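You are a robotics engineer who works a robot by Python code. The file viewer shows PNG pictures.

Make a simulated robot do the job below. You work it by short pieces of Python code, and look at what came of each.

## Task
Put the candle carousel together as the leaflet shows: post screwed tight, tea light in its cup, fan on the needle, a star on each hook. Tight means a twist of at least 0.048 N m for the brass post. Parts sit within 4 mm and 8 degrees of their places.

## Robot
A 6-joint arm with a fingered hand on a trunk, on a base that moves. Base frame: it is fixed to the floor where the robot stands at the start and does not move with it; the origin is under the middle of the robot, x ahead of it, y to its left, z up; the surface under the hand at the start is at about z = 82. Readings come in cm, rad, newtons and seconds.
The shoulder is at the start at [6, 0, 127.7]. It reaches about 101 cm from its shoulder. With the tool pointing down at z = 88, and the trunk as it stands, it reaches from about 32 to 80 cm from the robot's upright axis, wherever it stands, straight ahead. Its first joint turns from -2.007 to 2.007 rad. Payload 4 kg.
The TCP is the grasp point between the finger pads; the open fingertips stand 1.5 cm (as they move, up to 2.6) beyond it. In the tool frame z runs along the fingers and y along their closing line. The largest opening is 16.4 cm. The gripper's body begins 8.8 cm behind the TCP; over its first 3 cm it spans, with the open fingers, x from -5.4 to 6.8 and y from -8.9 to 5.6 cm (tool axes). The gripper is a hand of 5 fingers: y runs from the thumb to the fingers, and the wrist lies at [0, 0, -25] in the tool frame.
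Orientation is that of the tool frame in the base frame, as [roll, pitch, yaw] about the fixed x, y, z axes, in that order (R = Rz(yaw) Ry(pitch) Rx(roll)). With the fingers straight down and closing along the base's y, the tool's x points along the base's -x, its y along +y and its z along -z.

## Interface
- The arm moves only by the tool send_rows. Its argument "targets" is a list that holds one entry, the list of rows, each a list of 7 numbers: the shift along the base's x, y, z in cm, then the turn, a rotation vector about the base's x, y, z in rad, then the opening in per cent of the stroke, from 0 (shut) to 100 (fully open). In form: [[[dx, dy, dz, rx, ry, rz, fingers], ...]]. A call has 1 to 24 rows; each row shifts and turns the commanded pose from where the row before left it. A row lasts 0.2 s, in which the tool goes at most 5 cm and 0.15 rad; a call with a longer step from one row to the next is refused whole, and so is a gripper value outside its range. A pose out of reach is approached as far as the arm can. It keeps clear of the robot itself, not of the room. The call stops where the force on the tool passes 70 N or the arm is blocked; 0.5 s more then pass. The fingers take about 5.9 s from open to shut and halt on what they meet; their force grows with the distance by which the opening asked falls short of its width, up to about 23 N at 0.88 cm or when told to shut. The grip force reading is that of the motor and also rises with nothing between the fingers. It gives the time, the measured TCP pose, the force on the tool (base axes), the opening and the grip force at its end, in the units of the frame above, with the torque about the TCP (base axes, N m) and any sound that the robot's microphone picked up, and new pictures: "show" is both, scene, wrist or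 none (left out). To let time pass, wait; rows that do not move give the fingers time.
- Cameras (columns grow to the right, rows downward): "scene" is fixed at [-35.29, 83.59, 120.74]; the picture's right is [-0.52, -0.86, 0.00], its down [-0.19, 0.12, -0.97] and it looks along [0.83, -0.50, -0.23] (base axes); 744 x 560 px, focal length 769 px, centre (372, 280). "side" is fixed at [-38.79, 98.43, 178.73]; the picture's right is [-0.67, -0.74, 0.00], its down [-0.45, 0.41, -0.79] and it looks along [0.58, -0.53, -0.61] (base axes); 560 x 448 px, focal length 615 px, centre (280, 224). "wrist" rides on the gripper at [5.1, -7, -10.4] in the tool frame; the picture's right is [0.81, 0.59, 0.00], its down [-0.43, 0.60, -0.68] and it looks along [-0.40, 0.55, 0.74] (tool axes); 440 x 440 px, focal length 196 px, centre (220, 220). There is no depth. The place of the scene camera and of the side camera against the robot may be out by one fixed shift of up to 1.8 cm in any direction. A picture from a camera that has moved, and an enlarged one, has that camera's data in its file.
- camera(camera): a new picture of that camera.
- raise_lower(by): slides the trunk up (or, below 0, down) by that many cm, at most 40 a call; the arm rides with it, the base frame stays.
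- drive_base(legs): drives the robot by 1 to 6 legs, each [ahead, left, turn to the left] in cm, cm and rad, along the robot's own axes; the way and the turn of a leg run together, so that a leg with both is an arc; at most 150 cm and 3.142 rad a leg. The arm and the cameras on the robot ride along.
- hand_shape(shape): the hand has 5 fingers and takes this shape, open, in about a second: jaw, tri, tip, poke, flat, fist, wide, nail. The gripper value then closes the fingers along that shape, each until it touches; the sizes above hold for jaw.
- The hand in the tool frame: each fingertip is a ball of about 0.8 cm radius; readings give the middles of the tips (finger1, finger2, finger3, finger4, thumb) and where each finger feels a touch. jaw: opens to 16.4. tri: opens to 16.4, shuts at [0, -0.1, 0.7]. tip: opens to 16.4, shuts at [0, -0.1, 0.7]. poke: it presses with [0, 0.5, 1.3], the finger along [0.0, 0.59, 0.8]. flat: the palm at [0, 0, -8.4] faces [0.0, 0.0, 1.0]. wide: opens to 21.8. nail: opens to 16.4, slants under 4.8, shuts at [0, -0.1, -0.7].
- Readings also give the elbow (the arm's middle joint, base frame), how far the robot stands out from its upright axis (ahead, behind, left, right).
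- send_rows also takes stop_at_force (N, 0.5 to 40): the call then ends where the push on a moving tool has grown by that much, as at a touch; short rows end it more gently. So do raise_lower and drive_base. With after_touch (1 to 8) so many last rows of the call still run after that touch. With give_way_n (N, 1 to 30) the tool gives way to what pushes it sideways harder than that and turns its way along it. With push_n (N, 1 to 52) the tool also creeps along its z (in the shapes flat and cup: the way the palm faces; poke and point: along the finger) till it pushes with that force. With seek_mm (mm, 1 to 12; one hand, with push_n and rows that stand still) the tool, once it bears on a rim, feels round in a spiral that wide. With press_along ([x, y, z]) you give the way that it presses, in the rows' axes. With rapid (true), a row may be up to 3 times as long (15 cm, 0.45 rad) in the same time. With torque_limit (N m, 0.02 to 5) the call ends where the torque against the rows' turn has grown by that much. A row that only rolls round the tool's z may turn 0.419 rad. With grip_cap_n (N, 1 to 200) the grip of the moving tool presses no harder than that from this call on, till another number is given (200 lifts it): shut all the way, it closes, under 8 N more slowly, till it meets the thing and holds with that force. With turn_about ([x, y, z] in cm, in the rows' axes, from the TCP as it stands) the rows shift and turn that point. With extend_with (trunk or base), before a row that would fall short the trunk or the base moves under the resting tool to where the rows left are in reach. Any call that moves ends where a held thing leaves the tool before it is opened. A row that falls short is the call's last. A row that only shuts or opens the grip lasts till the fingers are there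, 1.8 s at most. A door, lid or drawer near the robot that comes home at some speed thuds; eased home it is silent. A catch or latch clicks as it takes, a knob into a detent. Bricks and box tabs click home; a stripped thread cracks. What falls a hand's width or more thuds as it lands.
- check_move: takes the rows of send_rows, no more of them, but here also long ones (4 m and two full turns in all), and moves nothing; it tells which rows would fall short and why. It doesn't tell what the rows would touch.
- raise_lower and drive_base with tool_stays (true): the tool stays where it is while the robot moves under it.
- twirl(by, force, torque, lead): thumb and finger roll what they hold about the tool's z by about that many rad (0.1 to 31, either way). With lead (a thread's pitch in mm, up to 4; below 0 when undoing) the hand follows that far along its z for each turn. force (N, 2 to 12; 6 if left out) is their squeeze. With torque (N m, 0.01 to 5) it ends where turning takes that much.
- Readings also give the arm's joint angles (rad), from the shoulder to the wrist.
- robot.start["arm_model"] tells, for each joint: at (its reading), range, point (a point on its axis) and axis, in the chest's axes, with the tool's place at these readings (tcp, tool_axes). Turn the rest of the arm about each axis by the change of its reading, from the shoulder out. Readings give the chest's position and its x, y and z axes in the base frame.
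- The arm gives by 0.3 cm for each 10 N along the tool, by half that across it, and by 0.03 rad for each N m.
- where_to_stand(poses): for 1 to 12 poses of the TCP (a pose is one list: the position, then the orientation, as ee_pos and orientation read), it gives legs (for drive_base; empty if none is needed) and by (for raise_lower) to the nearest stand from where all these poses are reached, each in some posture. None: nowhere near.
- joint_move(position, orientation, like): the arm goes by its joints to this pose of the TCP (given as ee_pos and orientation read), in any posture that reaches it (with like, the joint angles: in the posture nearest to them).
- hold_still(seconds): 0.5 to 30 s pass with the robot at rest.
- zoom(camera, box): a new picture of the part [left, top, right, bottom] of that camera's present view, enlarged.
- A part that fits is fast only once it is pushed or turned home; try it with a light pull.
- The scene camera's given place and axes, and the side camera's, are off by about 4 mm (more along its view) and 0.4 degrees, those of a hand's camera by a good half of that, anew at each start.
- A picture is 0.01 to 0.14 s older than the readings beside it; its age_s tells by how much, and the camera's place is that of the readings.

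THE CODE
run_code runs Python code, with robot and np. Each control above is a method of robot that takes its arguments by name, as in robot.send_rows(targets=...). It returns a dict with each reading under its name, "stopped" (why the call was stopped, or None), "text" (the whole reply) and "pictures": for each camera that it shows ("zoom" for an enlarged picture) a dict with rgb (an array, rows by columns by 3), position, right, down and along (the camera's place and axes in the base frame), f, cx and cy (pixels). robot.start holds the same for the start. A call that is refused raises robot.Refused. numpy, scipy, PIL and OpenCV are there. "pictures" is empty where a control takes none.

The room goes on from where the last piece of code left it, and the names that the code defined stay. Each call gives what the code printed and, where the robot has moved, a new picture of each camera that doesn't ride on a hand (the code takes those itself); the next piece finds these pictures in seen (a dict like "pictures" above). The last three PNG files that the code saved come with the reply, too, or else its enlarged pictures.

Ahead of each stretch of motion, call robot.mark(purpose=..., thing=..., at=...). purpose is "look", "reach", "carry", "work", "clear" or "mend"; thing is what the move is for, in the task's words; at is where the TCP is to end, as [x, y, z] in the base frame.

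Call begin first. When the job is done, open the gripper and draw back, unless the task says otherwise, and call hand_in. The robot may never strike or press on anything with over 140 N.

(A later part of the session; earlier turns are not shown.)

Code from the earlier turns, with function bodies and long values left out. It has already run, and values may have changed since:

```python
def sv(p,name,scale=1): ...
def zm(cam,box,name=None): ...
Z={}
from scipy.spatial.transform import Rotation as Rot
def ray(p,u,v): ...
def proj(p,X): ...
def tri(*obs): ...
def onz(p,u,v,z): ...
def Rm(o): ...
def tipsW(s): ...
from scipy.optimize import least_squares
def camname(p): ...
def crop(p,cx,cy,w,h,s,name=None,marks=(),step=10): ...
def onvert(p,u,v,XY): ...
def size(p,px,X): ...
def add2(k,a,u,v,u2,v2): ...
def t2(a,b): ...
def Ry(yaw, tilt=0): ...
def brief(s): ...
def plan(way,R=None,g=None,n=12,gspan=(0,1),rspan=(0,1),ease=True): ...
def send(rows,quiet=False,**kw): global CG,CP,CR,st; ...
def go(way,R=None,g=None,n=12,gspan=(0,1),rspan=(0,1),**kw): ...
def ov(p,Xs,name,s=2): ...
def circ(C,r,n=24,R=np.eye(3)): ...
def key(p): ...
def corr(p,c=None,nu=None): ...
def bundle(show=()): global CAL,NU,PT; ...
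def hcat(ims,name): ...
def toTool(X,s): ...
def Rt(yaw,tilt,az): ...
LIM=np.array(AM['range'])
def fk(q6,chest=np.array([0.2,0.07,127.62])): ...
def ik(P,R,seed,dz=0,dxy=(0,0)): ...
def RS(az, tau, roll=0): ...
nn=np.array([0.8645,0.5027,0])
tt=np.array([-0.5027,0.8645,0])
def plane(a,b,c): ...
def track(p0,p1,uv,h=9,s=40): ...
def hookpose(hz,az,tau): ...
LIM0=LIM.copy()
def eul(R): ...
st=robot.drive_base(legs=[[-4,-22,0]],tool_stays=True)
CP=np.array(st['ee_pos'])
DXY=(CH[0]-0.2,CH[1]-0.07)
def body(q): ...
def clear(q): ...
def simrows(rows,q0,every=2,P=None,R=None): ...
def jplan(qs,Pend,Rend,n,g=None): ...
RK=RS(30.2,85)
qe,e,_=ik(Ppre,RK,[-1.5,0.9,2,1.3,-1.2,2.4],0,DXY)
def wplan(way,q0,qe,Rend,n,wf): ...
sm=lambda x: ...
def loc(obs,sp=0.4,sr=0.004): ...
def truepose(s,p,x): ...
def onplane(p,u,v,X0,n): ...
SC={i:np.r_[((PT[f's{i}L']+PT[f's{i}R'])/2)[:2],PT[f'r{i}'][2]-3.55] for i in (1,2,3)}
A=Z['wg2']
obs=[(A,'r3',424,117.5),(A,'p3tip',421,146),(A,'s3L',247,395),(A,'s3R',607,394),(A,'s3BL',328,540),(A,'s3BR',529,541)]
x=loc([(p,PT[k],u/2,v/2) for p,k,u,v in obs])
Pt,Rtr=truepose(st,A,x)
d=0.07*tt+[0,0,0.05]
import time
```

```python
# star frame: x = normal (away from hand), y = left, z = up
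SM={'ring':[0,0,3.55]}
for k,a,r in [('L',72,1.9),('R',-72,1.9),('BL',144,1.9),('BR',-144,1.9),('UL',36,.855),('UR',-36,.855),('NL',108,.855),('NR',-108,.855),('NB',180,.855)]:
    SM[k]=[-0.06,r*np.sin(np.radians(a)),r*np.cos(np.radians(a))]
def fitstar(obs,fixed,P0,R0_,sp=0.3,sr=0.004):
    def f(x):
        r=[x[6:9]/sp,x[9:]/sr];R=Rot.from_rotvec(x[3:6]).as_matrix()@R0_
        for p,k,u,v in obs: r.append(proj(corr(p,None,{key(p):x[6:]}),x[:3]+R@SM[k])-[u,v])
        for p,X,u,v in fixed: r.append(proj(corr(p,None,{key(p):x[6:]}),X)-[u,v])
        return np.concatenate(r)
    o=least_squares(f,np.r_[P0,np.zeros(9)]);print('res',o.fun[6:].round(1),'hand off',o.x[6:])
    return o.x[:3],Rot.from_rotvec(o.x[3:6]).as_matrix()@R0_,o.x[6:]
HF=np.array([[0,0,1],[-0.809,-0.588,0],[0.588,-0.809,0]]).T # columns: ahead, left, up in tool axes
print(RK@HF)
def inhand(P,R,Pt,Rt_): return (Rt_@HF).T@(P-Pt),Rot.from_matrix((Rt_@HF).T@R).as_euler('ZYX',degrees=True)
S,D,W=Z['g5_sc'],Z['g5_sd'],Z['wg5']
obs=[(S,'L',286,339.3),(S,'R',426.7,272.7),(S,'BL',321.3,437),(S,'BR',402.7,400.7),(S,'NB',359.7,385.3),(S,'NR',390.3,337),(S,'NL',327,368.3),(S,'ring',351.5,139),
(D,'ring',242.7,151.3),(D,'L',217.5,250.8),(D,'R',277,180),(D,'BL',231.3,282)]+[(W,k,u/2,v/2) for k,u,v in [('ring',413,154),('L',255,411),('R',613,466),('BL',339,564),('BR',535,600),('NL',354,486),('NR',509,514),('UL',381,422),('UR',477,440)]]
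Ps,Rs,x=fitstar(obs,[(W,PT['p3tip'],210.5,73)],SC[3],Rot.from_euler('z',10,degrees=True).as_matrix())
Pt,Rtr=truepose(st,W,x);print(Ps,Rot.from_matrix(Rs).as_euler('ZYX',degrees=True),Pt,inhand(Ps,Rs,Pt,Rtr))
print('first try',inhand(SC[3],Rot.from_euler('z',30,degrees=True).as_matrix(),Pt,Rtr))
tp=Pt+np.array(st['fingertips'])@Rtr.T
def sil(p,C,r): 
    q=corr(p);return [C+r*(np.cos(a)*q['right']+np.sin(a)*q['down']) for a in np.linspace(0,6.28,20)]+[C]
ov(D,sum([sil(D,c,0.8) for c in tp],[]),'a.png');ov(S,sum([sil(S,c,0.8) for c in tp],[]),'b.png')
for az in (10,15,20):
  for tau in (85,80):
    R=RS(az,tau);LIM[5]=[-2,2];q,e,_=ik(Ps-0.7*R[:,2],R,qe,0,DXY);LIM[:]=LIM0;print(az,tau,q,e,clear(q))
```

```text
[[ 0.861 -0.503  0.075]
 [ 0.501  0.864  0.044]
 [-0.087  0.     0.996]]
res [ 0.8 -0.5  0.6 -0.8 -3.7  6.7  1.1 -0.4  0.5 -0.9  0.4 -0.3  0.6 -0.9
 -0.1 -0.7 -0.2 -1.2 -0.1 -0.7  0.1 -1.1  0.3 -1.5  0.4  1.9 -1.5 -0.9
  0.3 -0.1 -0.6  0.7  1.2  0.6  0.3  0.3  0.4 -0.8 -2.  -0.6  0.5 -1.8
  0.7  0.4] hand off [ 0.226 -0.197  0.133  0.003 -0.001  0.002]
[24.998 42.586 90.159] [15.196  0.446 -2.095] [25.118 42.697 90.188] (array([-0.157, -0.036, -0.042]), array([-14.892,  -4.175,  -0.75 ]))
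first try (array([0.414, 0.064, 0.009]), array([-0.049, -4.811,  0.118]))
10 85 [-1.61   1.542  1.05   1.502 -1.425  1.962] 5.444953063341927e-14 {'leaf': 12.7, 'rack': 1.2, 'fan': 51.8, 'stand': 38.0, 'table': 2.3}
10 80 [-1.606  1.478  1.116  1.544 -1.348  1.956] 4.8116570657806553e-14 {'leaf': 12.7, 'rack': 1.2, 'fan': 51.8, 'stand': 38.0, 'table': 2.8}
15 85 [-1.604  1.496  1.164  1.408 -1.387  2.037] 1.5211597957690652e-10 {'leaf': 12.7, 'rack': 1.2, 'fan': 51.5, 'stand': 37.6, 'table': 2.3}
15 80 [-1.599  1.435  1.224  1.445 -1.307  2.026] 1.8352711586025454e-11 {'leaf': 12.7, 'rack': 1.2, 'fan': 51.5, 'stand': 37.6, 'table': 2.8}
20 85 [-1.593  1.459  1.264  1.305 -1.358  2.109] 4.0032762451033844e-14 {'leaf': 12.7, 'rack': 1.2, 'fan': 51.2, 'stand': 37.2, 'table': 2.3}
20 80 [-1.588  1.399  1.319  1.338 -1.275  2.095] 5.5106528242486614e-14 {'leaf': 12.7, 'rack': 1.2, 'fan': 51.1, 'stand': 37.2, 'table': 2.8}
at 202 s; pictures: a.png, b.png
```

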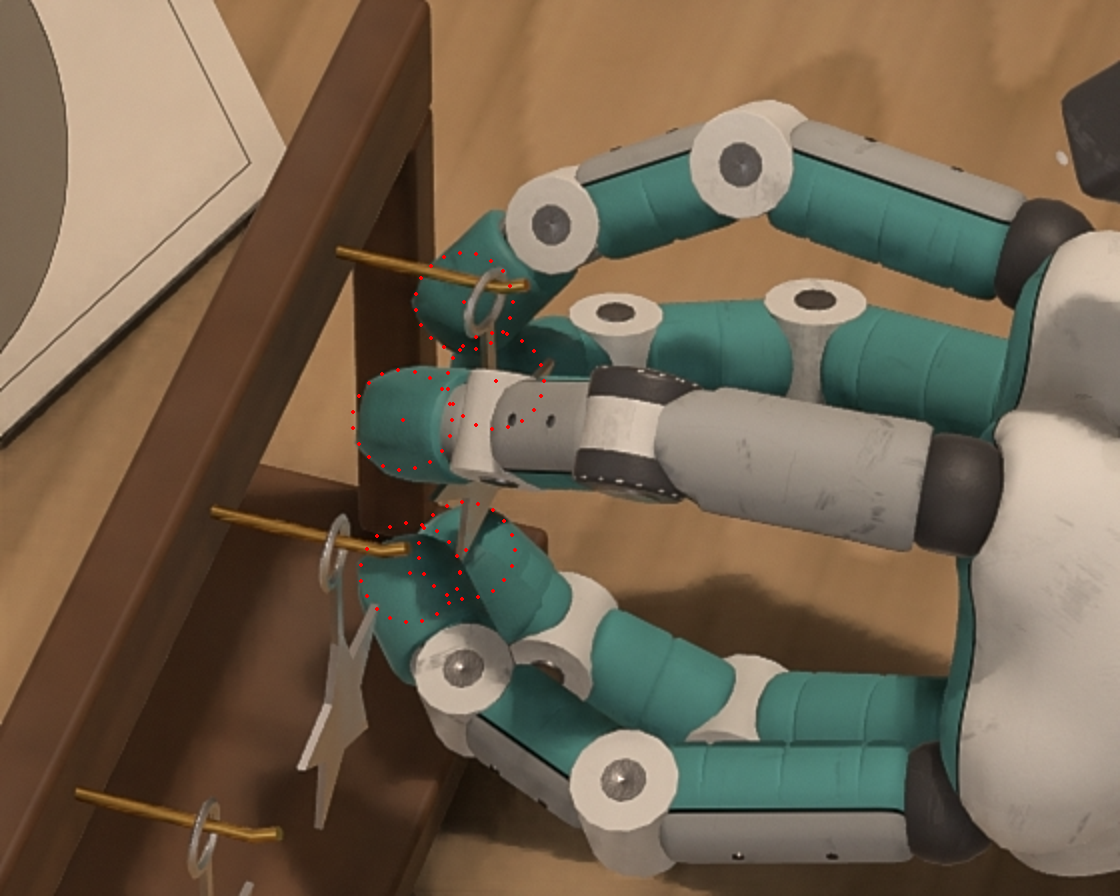

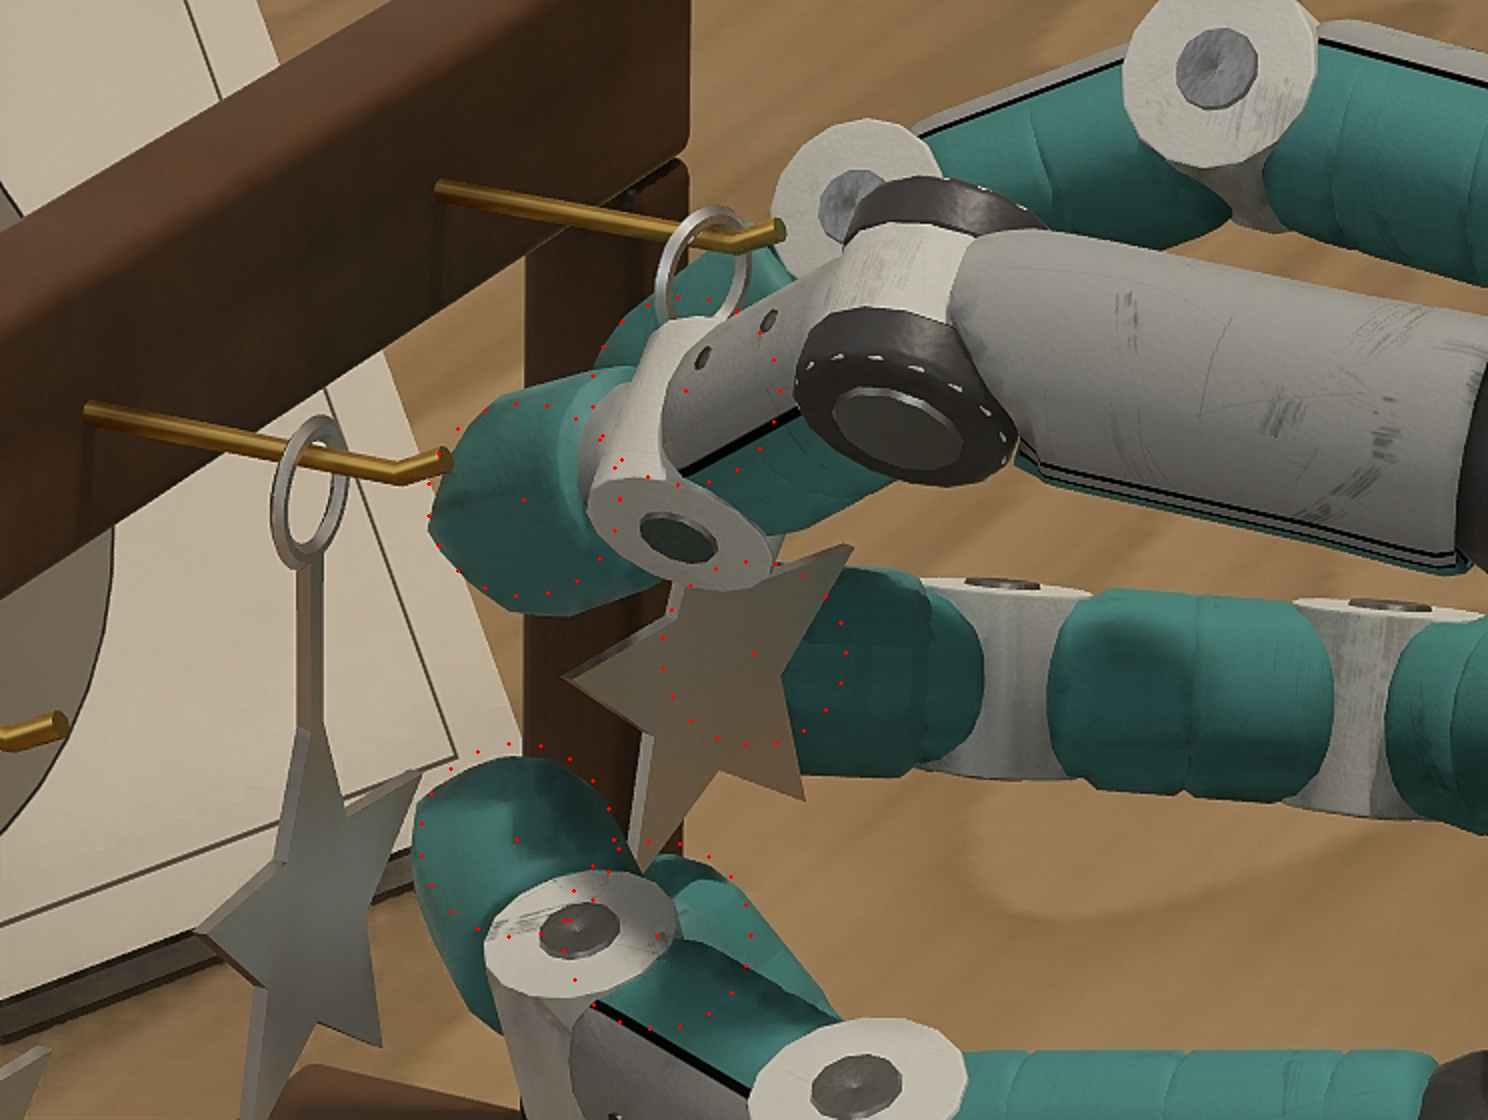

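```python
RK2=RS(15.5,85)
G=Ps-0.64*RK2[:,2]+[0,0,0.08];d=G-Pt;print(d)
robot.mark(purpose='mend',thing='star',at=(CP+d).tolist())
rows=plan([CP+d],RK2,20,n=7)+[[0,0,0,0,0,0,g] for g in (17,15,13)]
send(rows,grip_cap_n=1.5)
def look3(tag,wb=[155,140,285,270]):
    Z[tag+'_sc']=zm('scene',[355,350,479,443],'a.png')
    Z[tag+'_sd']=zm('side',[235,280,328,355]);sv(Z[tag+'_sd'],'b.png',2)
    Z['w'+tag]=zm('wrist',wb);sv(Z['w'+tag],'c.png',2)
look3('g6')
```

```text
[-0.735 -0.281  0.107]
{'stopped': None, 'time_s': 206.0, 'ee_pos': [23.92, 42.51, 90.1], 'orientation': [-1.671, -0.626, -1.241], 'contact_force': [-0.2, 0.0, -0.1], 'wrist_torque': [0.02, 0.0, -0.02], 'opening': 1.99, 'grip_force': 0.1, 'fingertips': [[1.74, -0.58, 0.7], [1.12, 1.52, 0.73], [-1.1, 1.54, 0.72], [-1.78, -0.49, 0.68], [-0.03, -1.84, 0.7]], 'joint angles': [-1.606, 1.491, 0.0, 1.176, 1.398, -1.391, 2.047]}
  > mean force: [-0.06, 0.03, -0.14]
  > joints allow a turn about the tool's z of: [0.873, -4.887]
cmd [24.091 42.584 90.153] err [-0.171 -0.074 -0.053] [ 0.002 -0.006  0.   ]
at 206 s; pictures: scene, side, a.png, b.png, c.png
```

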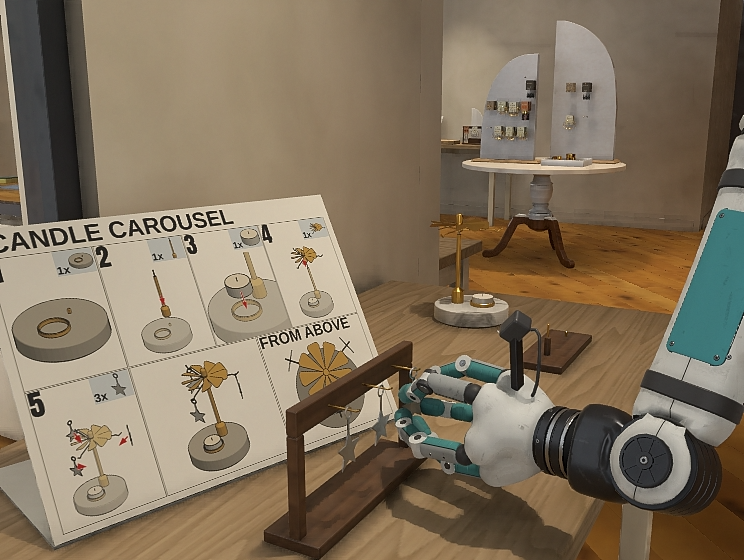

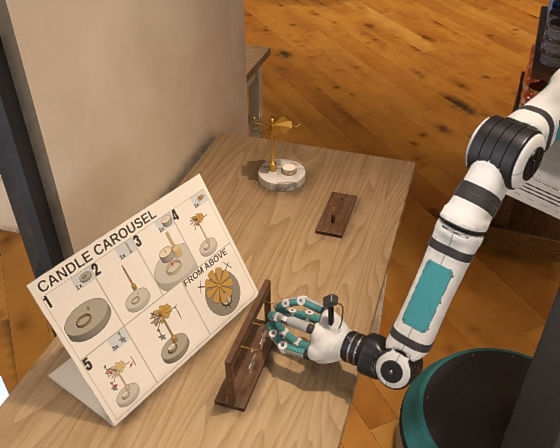

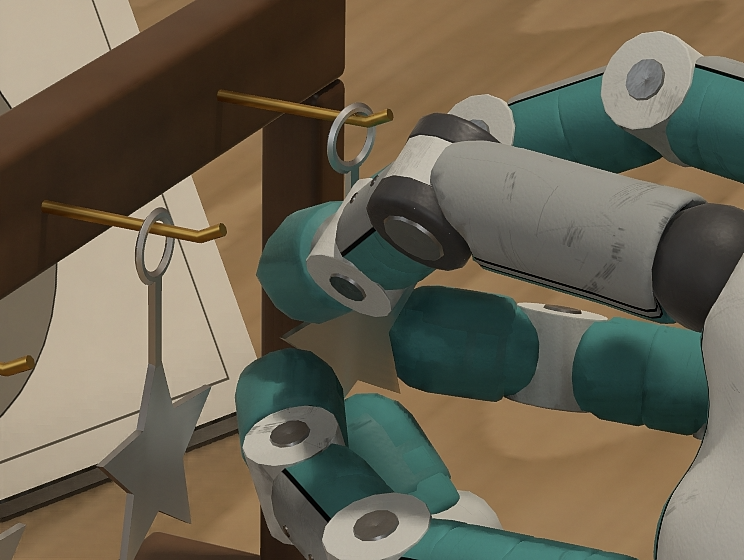

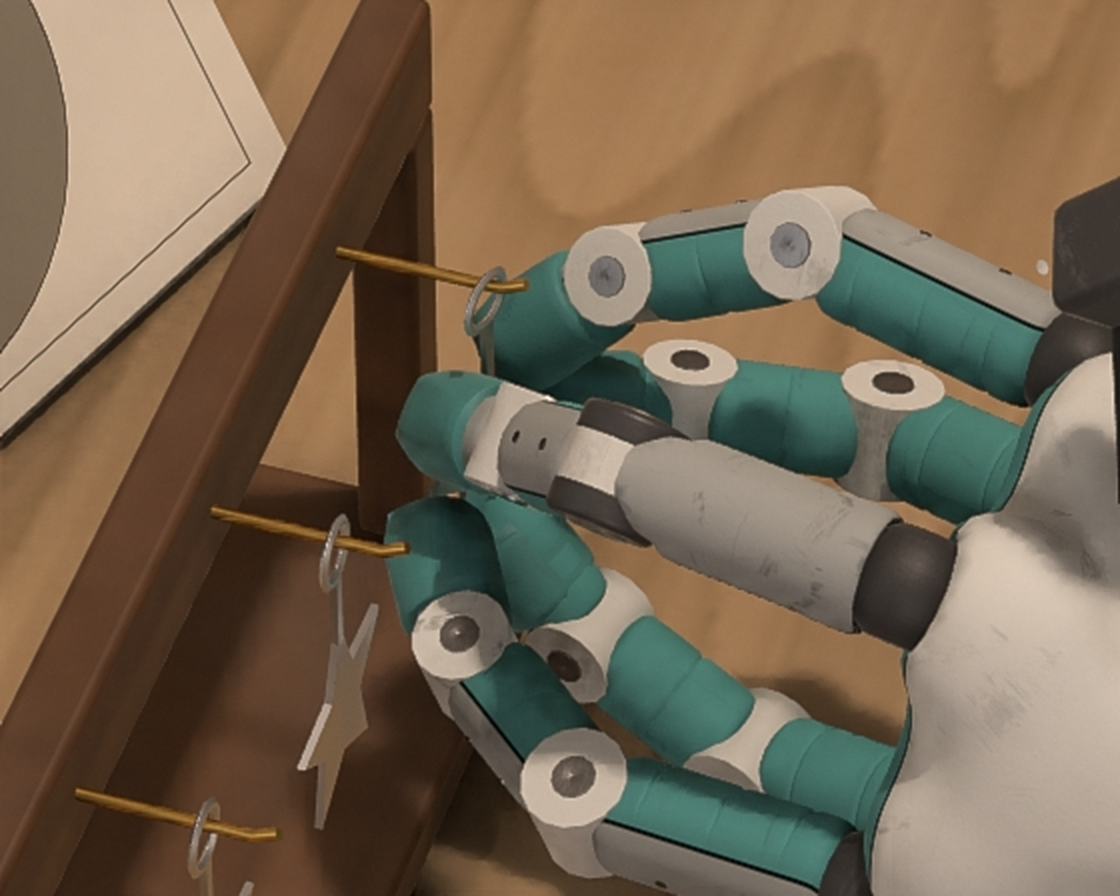

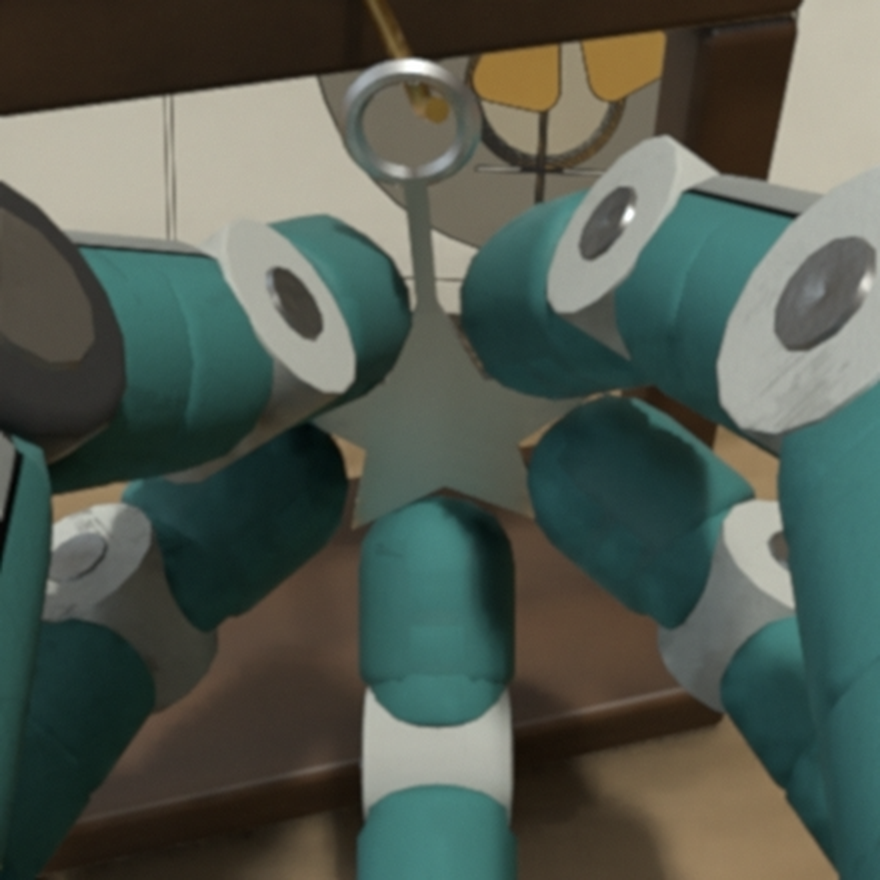

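```python
W=Z['wg6']
x=loc([(W,Ps+Rs@SM[k],u/2,v/2) for k,u,v in [('ring',412,121),('BL',352,531),('NL',366,448),('NR',520,443),('NB',444,488)]]+[(W,PT['p3tip'],218,55)],sp=0.25)
Pt,Rtr=truepose(st,W,x);print(Pt,G,inhand(Ps,Rs,Pt,Rtr))
tp=Pt+np.array(st['fingertips'])@Rtr.T;S,D=Z['g6_sc'],Z['g6_sd']
crop(D,255,220,160,200,5,'a.png',marks=proj(corr(D),sum([sil(D,c,0.8) for c in tp],[])),step=20);crop(S,360,330,280,300,3,'b.png',marks=proj(corr(S),sum([sil(S,c,0.8) for c in tp],[])),step=20)
```

```text
loc [-0.016 -0.267  0.256  0.015  0.006  0.001] sd [0.075 0.048 0.039] res [ 1.3  1.  -1.3  0.  -0.7  0.9 -2.5  0.7 -0.6 -1.1  2.6 -1.4]
[23.849 42.396 90.349] [24.384 42.415 90.295] (array([ 1.169, -0.129, -0.092]), array([-0.389, -4.281, -3.001]))
at 206 s; pictures: a.png, b.png
```

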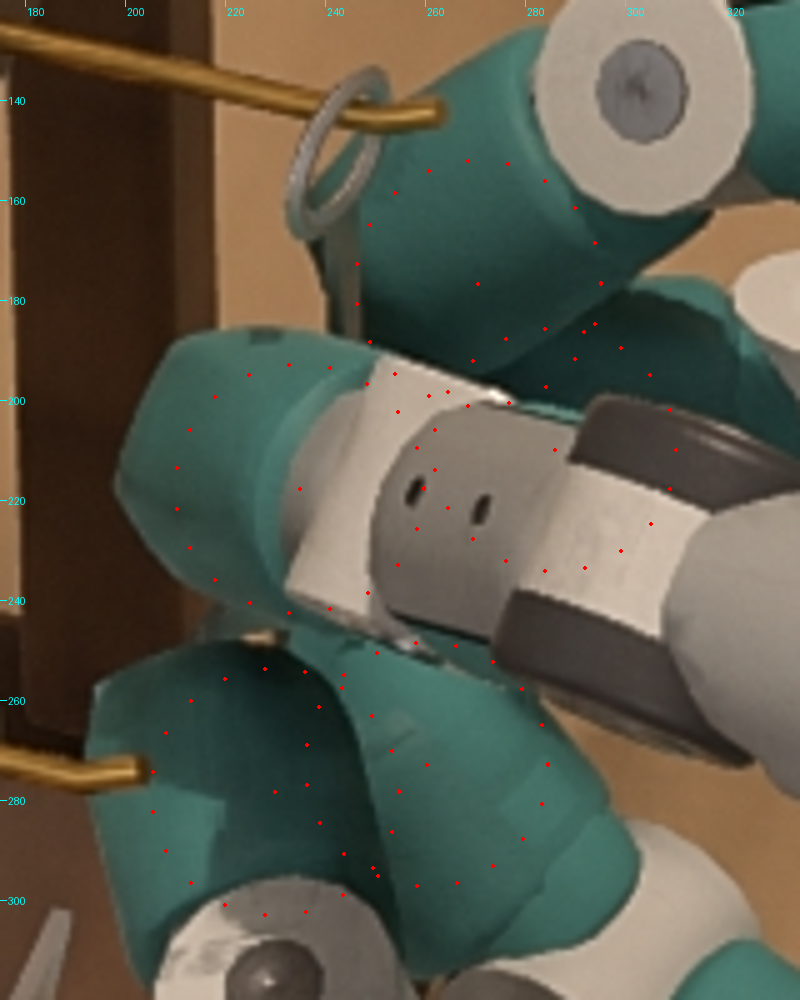

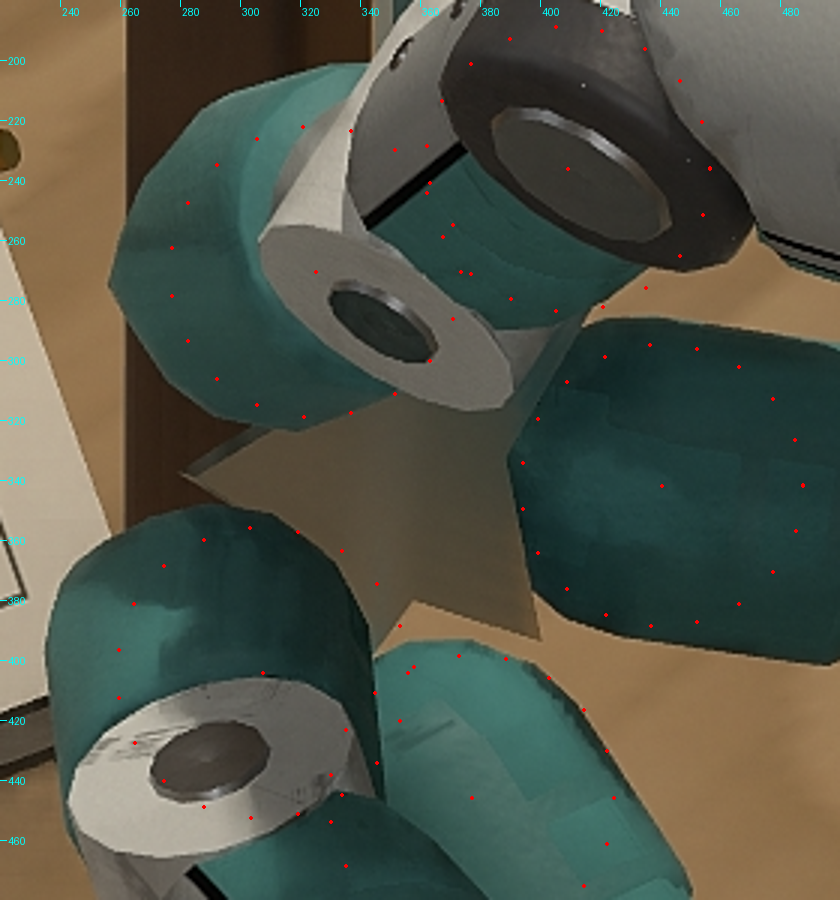

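```python
send([[0,0,0,0,0,0,10.8],[0,0,0,0,0,0,10.8]],grip_cap_n=1.5)
look3('g7')
```

```text
{'stopped': None, 'time_s': 206.9, 'ee_pos': [23.92, 42.51, 90.12], 'orientation': [-1.671, -0.626, -1.241], 'contact_force': [0.5, 0.2, 0.4], 'wrist_torque': [0.01, 0.02, -0.02], 'opening': 1.92, 'grip_force': 1.8, 'fingertips': [[1.69, -0.52, 0.71], [0.89, 1.33, 0.56], [-0.96, 1.29, 0.64], [-1.38, -0.51, 0.64], [0.04, -1.74, 0.62]], 'joint angles': [-1.606, 1.491, 0.0, 1.176, 1.398, -1.391, 2.047]}
  > mean force: [0.22, -0.2, 0.06]
  > touch: [[1.02, -0.14, 0.79], [0.87, 0.67, 0.92], -, -, [0.44, -1.14, 0.83]]
  > joints allow a turn about the tool's z of: [0.873, -4.887]
cmd [24.091 42.584 90.153] err [-0.171 -0.074 -0.033] [ 0.002 -0.006  0.   ]
at 207 s; pictures: scene, side, a.png, b.png, c.png
```

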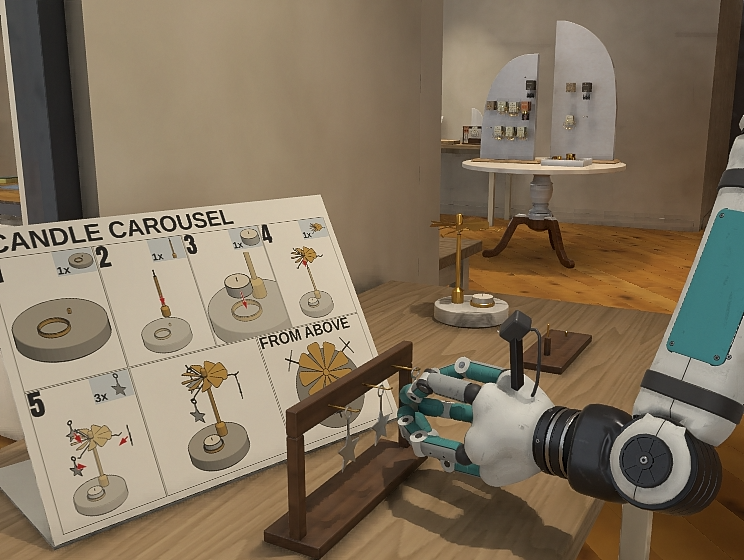

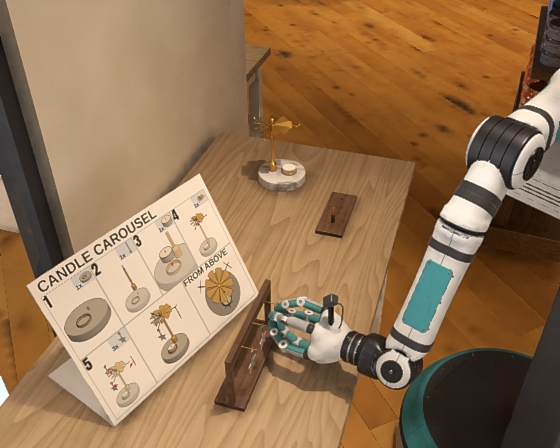

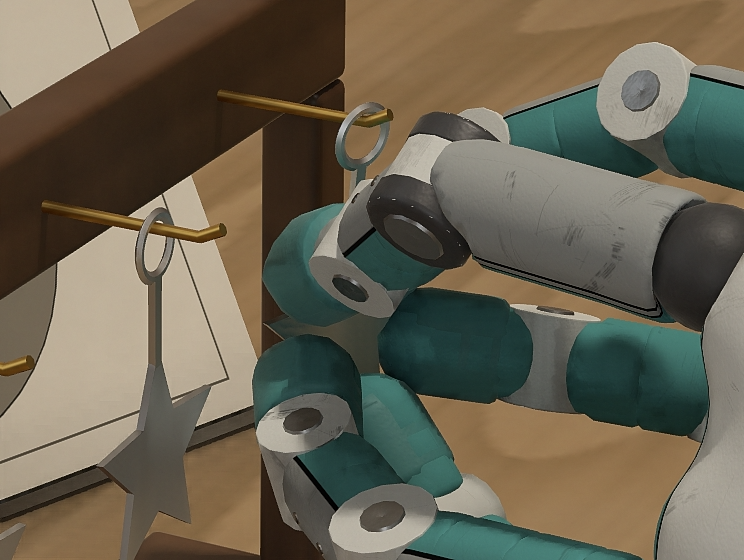

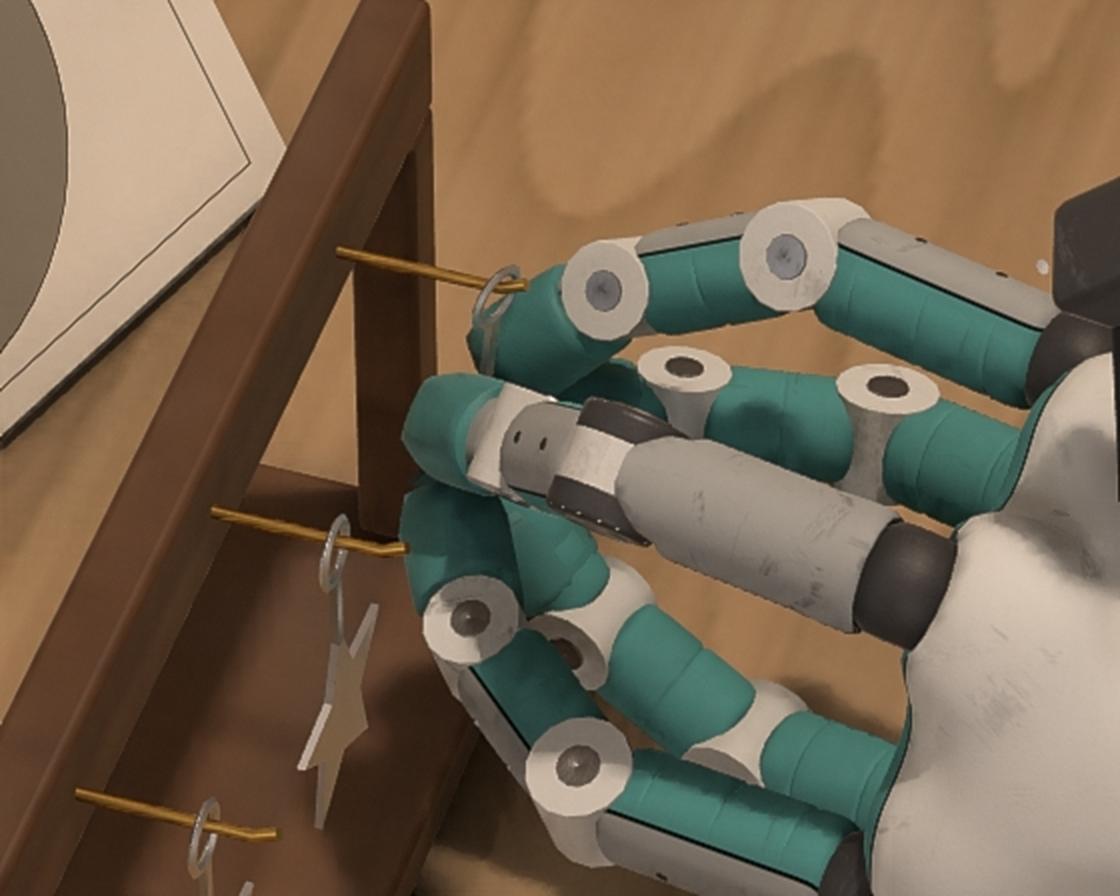

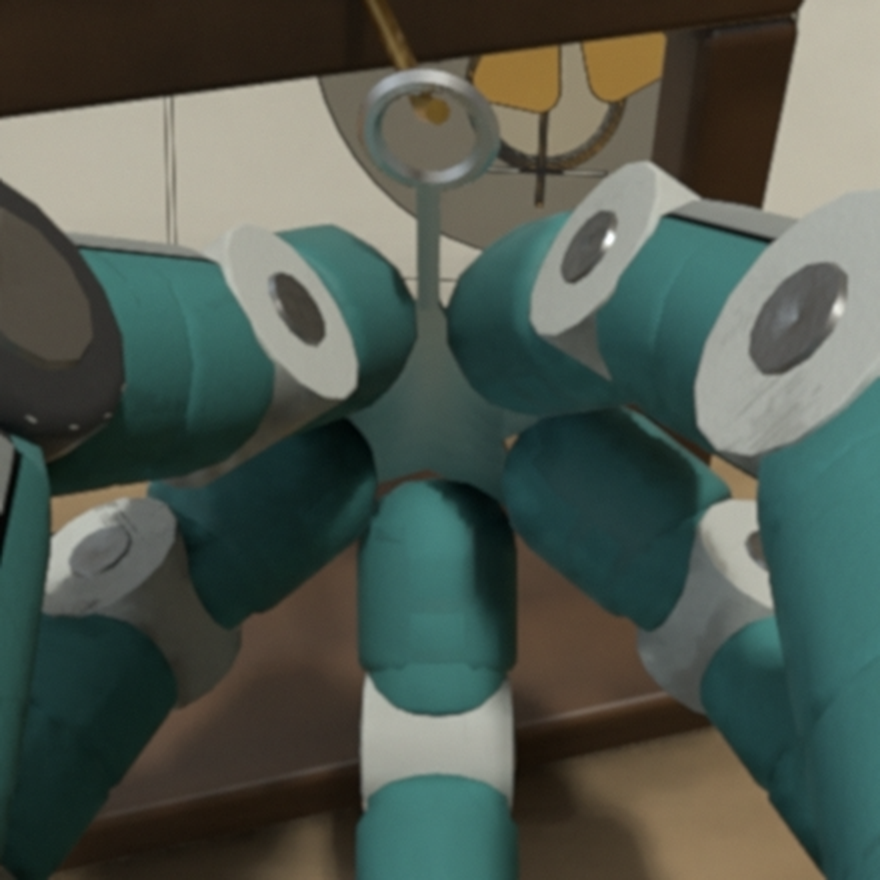

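```python
st=robot.hold_still(seconds=3);brief(st)
look3('g8')
hcat([crop(Z[k],218,170,160,290,3,step=40) for k in ['wg6','wg7','wg8']],'c.png')
hcat([crop(Z[k],340,260,170,350,3,step=40) for k in ['g6_sc','g7_sc','g8_sc']],'a.png')
```

```text
{'stopped': None, 'time_s': 209.9, 'ee_pos': [23.92, 42.51, 90.1], 'orientation': [-1.671, -0.626, -1.241], 'contact_force': [-0.7, 0.7, 1.4], 'wrist_torque': [-0.01, 0.02, 0.0], 'opening': 1.83, 'grip_force': 1.9, 'fingertips': [[1.5, -0.34, 0.65], [0.93, 1.25, 0.61], [-0.77, 1.19, 0.68], [-1.38, -0.51, 0.64], [0.04, -1.58, 0.56]], 'joint angles': [-1.606, 1.491, 0.0, 1.176, 1.398, -1.391, 2.047]}
  > mean force: [-0.16, 0.0, 0.17]
at 210 s; pictures: scene, side, b.png, c.png, a.png
```

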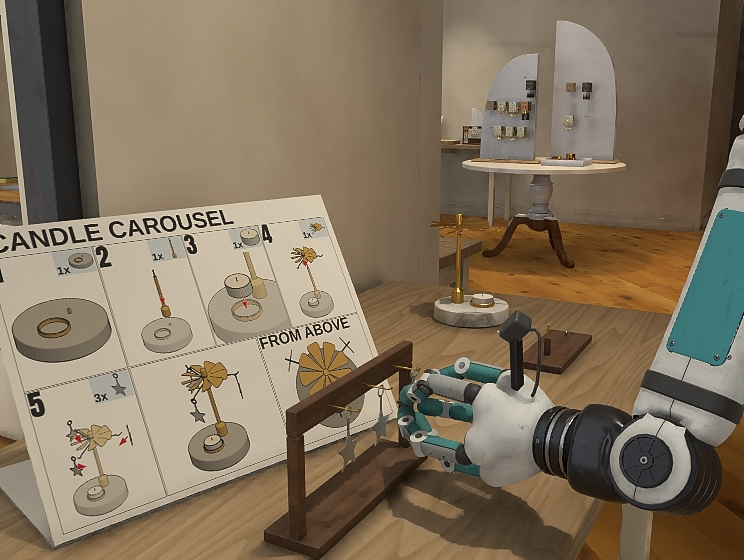

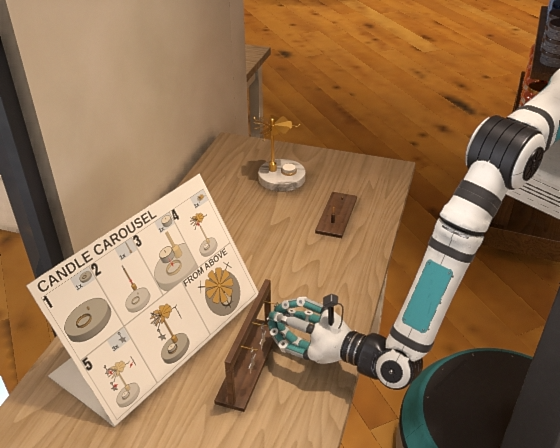

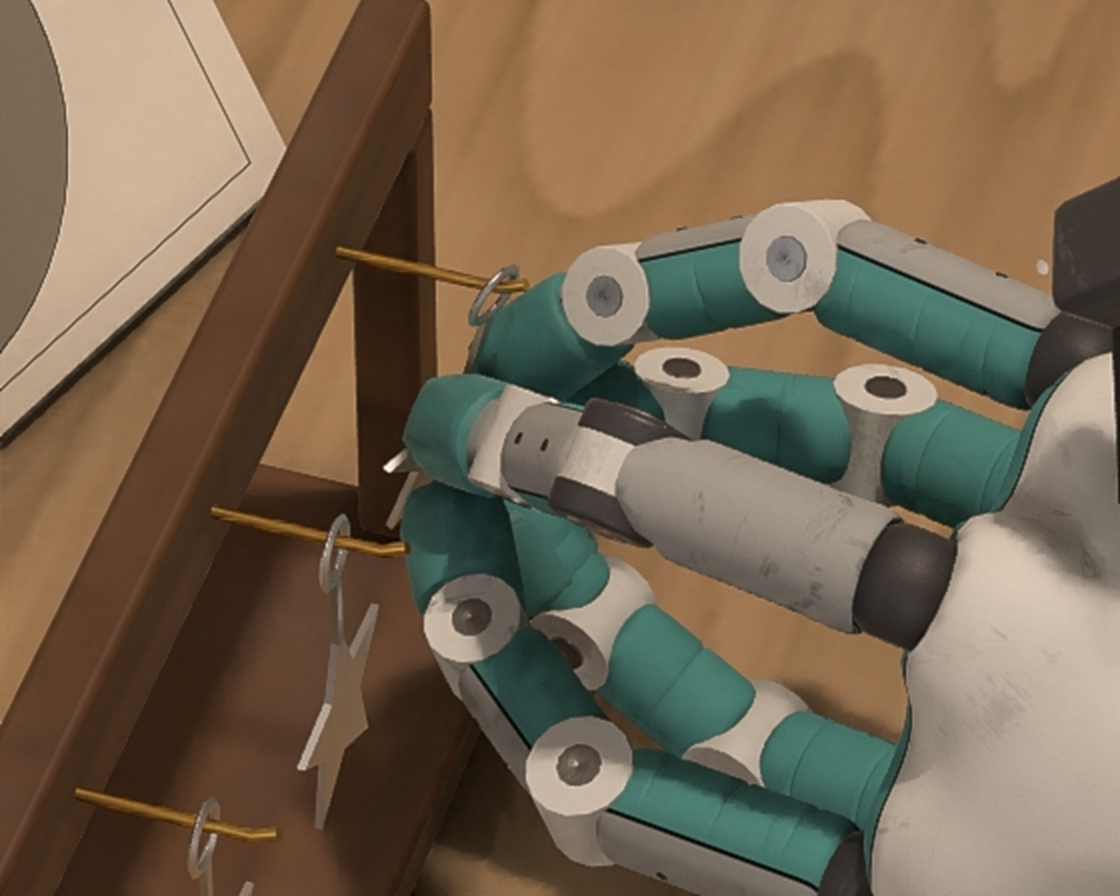

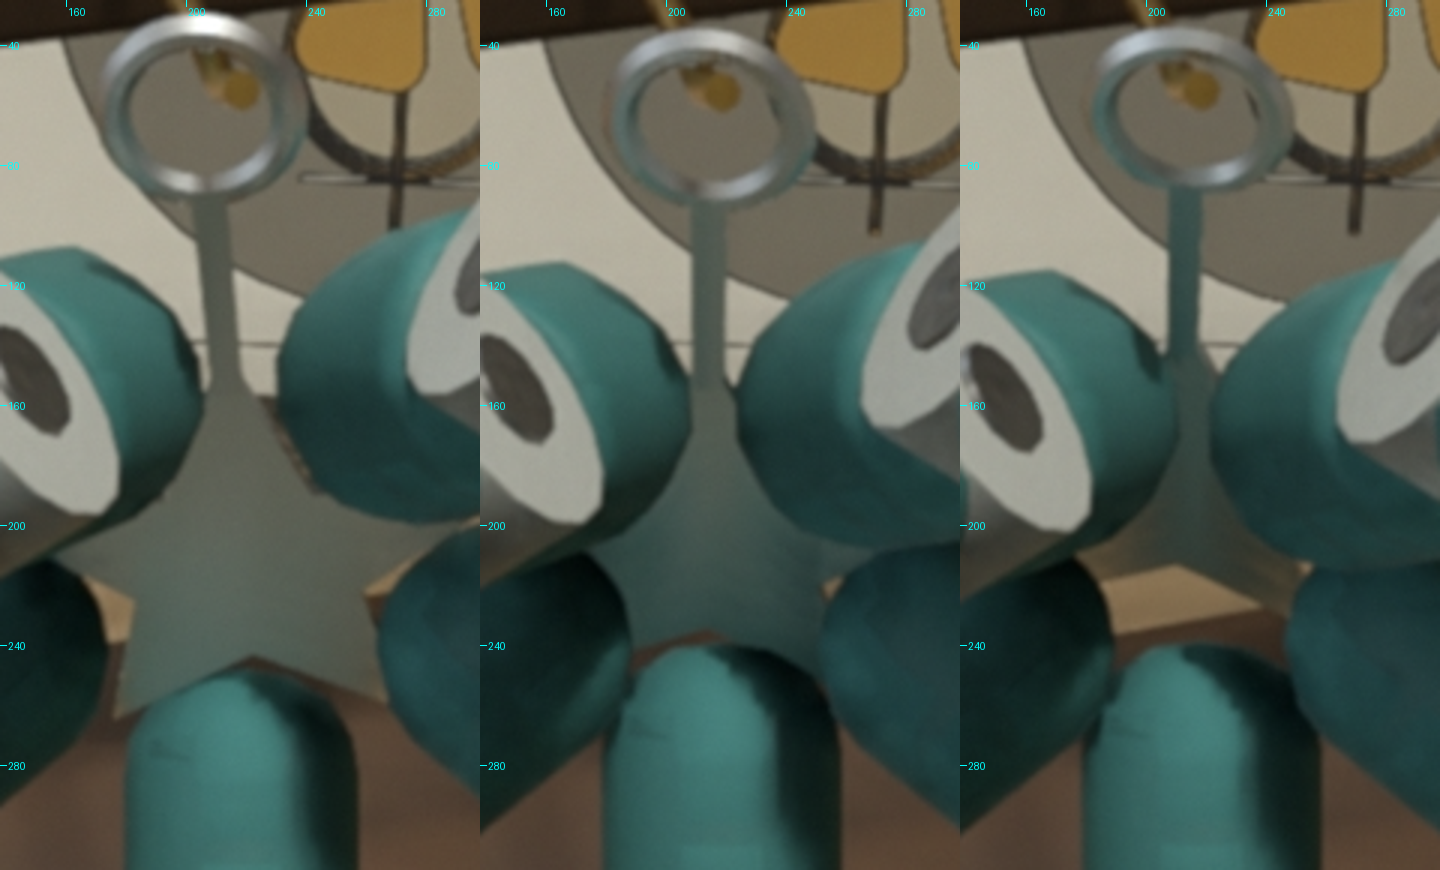

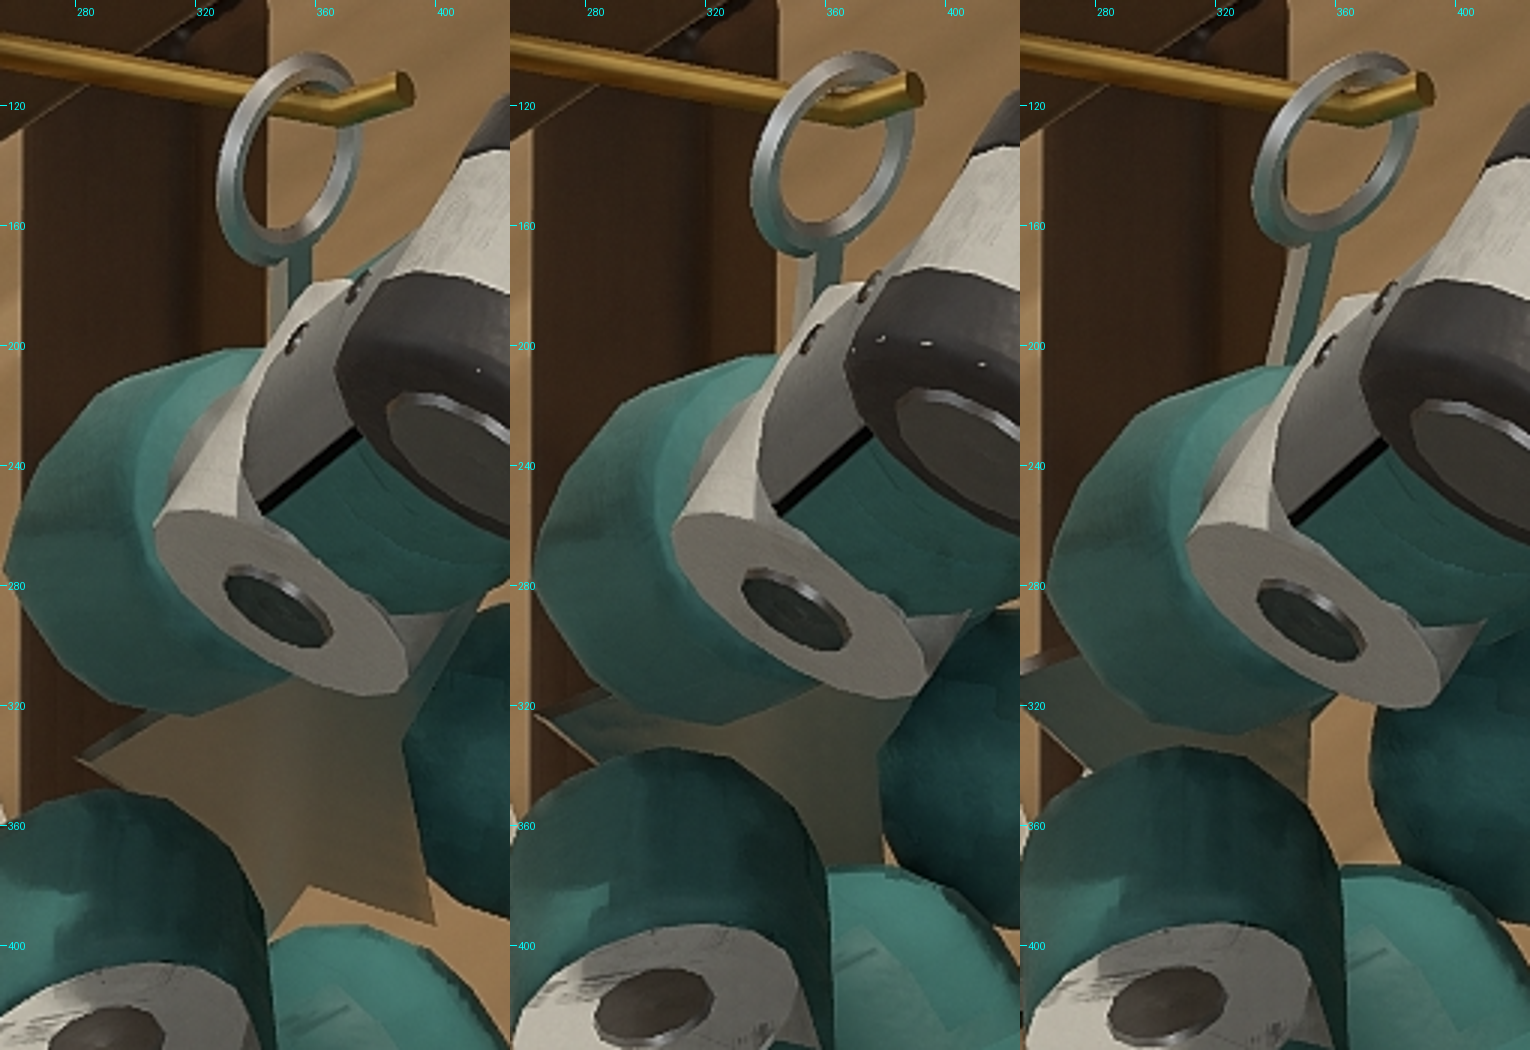

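```python
robot.mark(purpose='mend',thing='star',at=(CP+0.8*RK2[:,2]).tolist())
send([[0,0,0,0,0,0,g] for g in (13,15,17,19,21)])
time.sleep(1)
look3('g9')
```

```text
{'stopped': None, 'time_s': 211.8, 'ee_pos': [23.92, 42.51, 90.1], 'orientation': [-1.671, -0.626, -1.241], 'contact_force': [0.7, -0.8, -0.2], 'wrist_torque': [0.02, 0.02, -0.03], 'opening': 3.34, 'grip_force': 0.0, 'fingertips': [[2.38, -0.8, 0.57], [1.43, 1.99, 0.66], [-1.52, 2.01, 0.64], [-2.43, -0.8, 0.75], [0.0, -2.6, 0.68]], 'joint angles': [-1.606, 1.491, 0.0, 1.176, 1.398, -1.391, 2.047]}
  > mean force: [-0.07, 0.21, 0.07]
  > joints allow a turn about the tool's z of: [0.873, -4.887]
cmd [24.091 42.584 90.153] err [-0.171 -0.074 -0.053] [ 0.002 -0.006  0.   ]
at 212 s; pictures: scene, side, a.png, b.png, c.png
```

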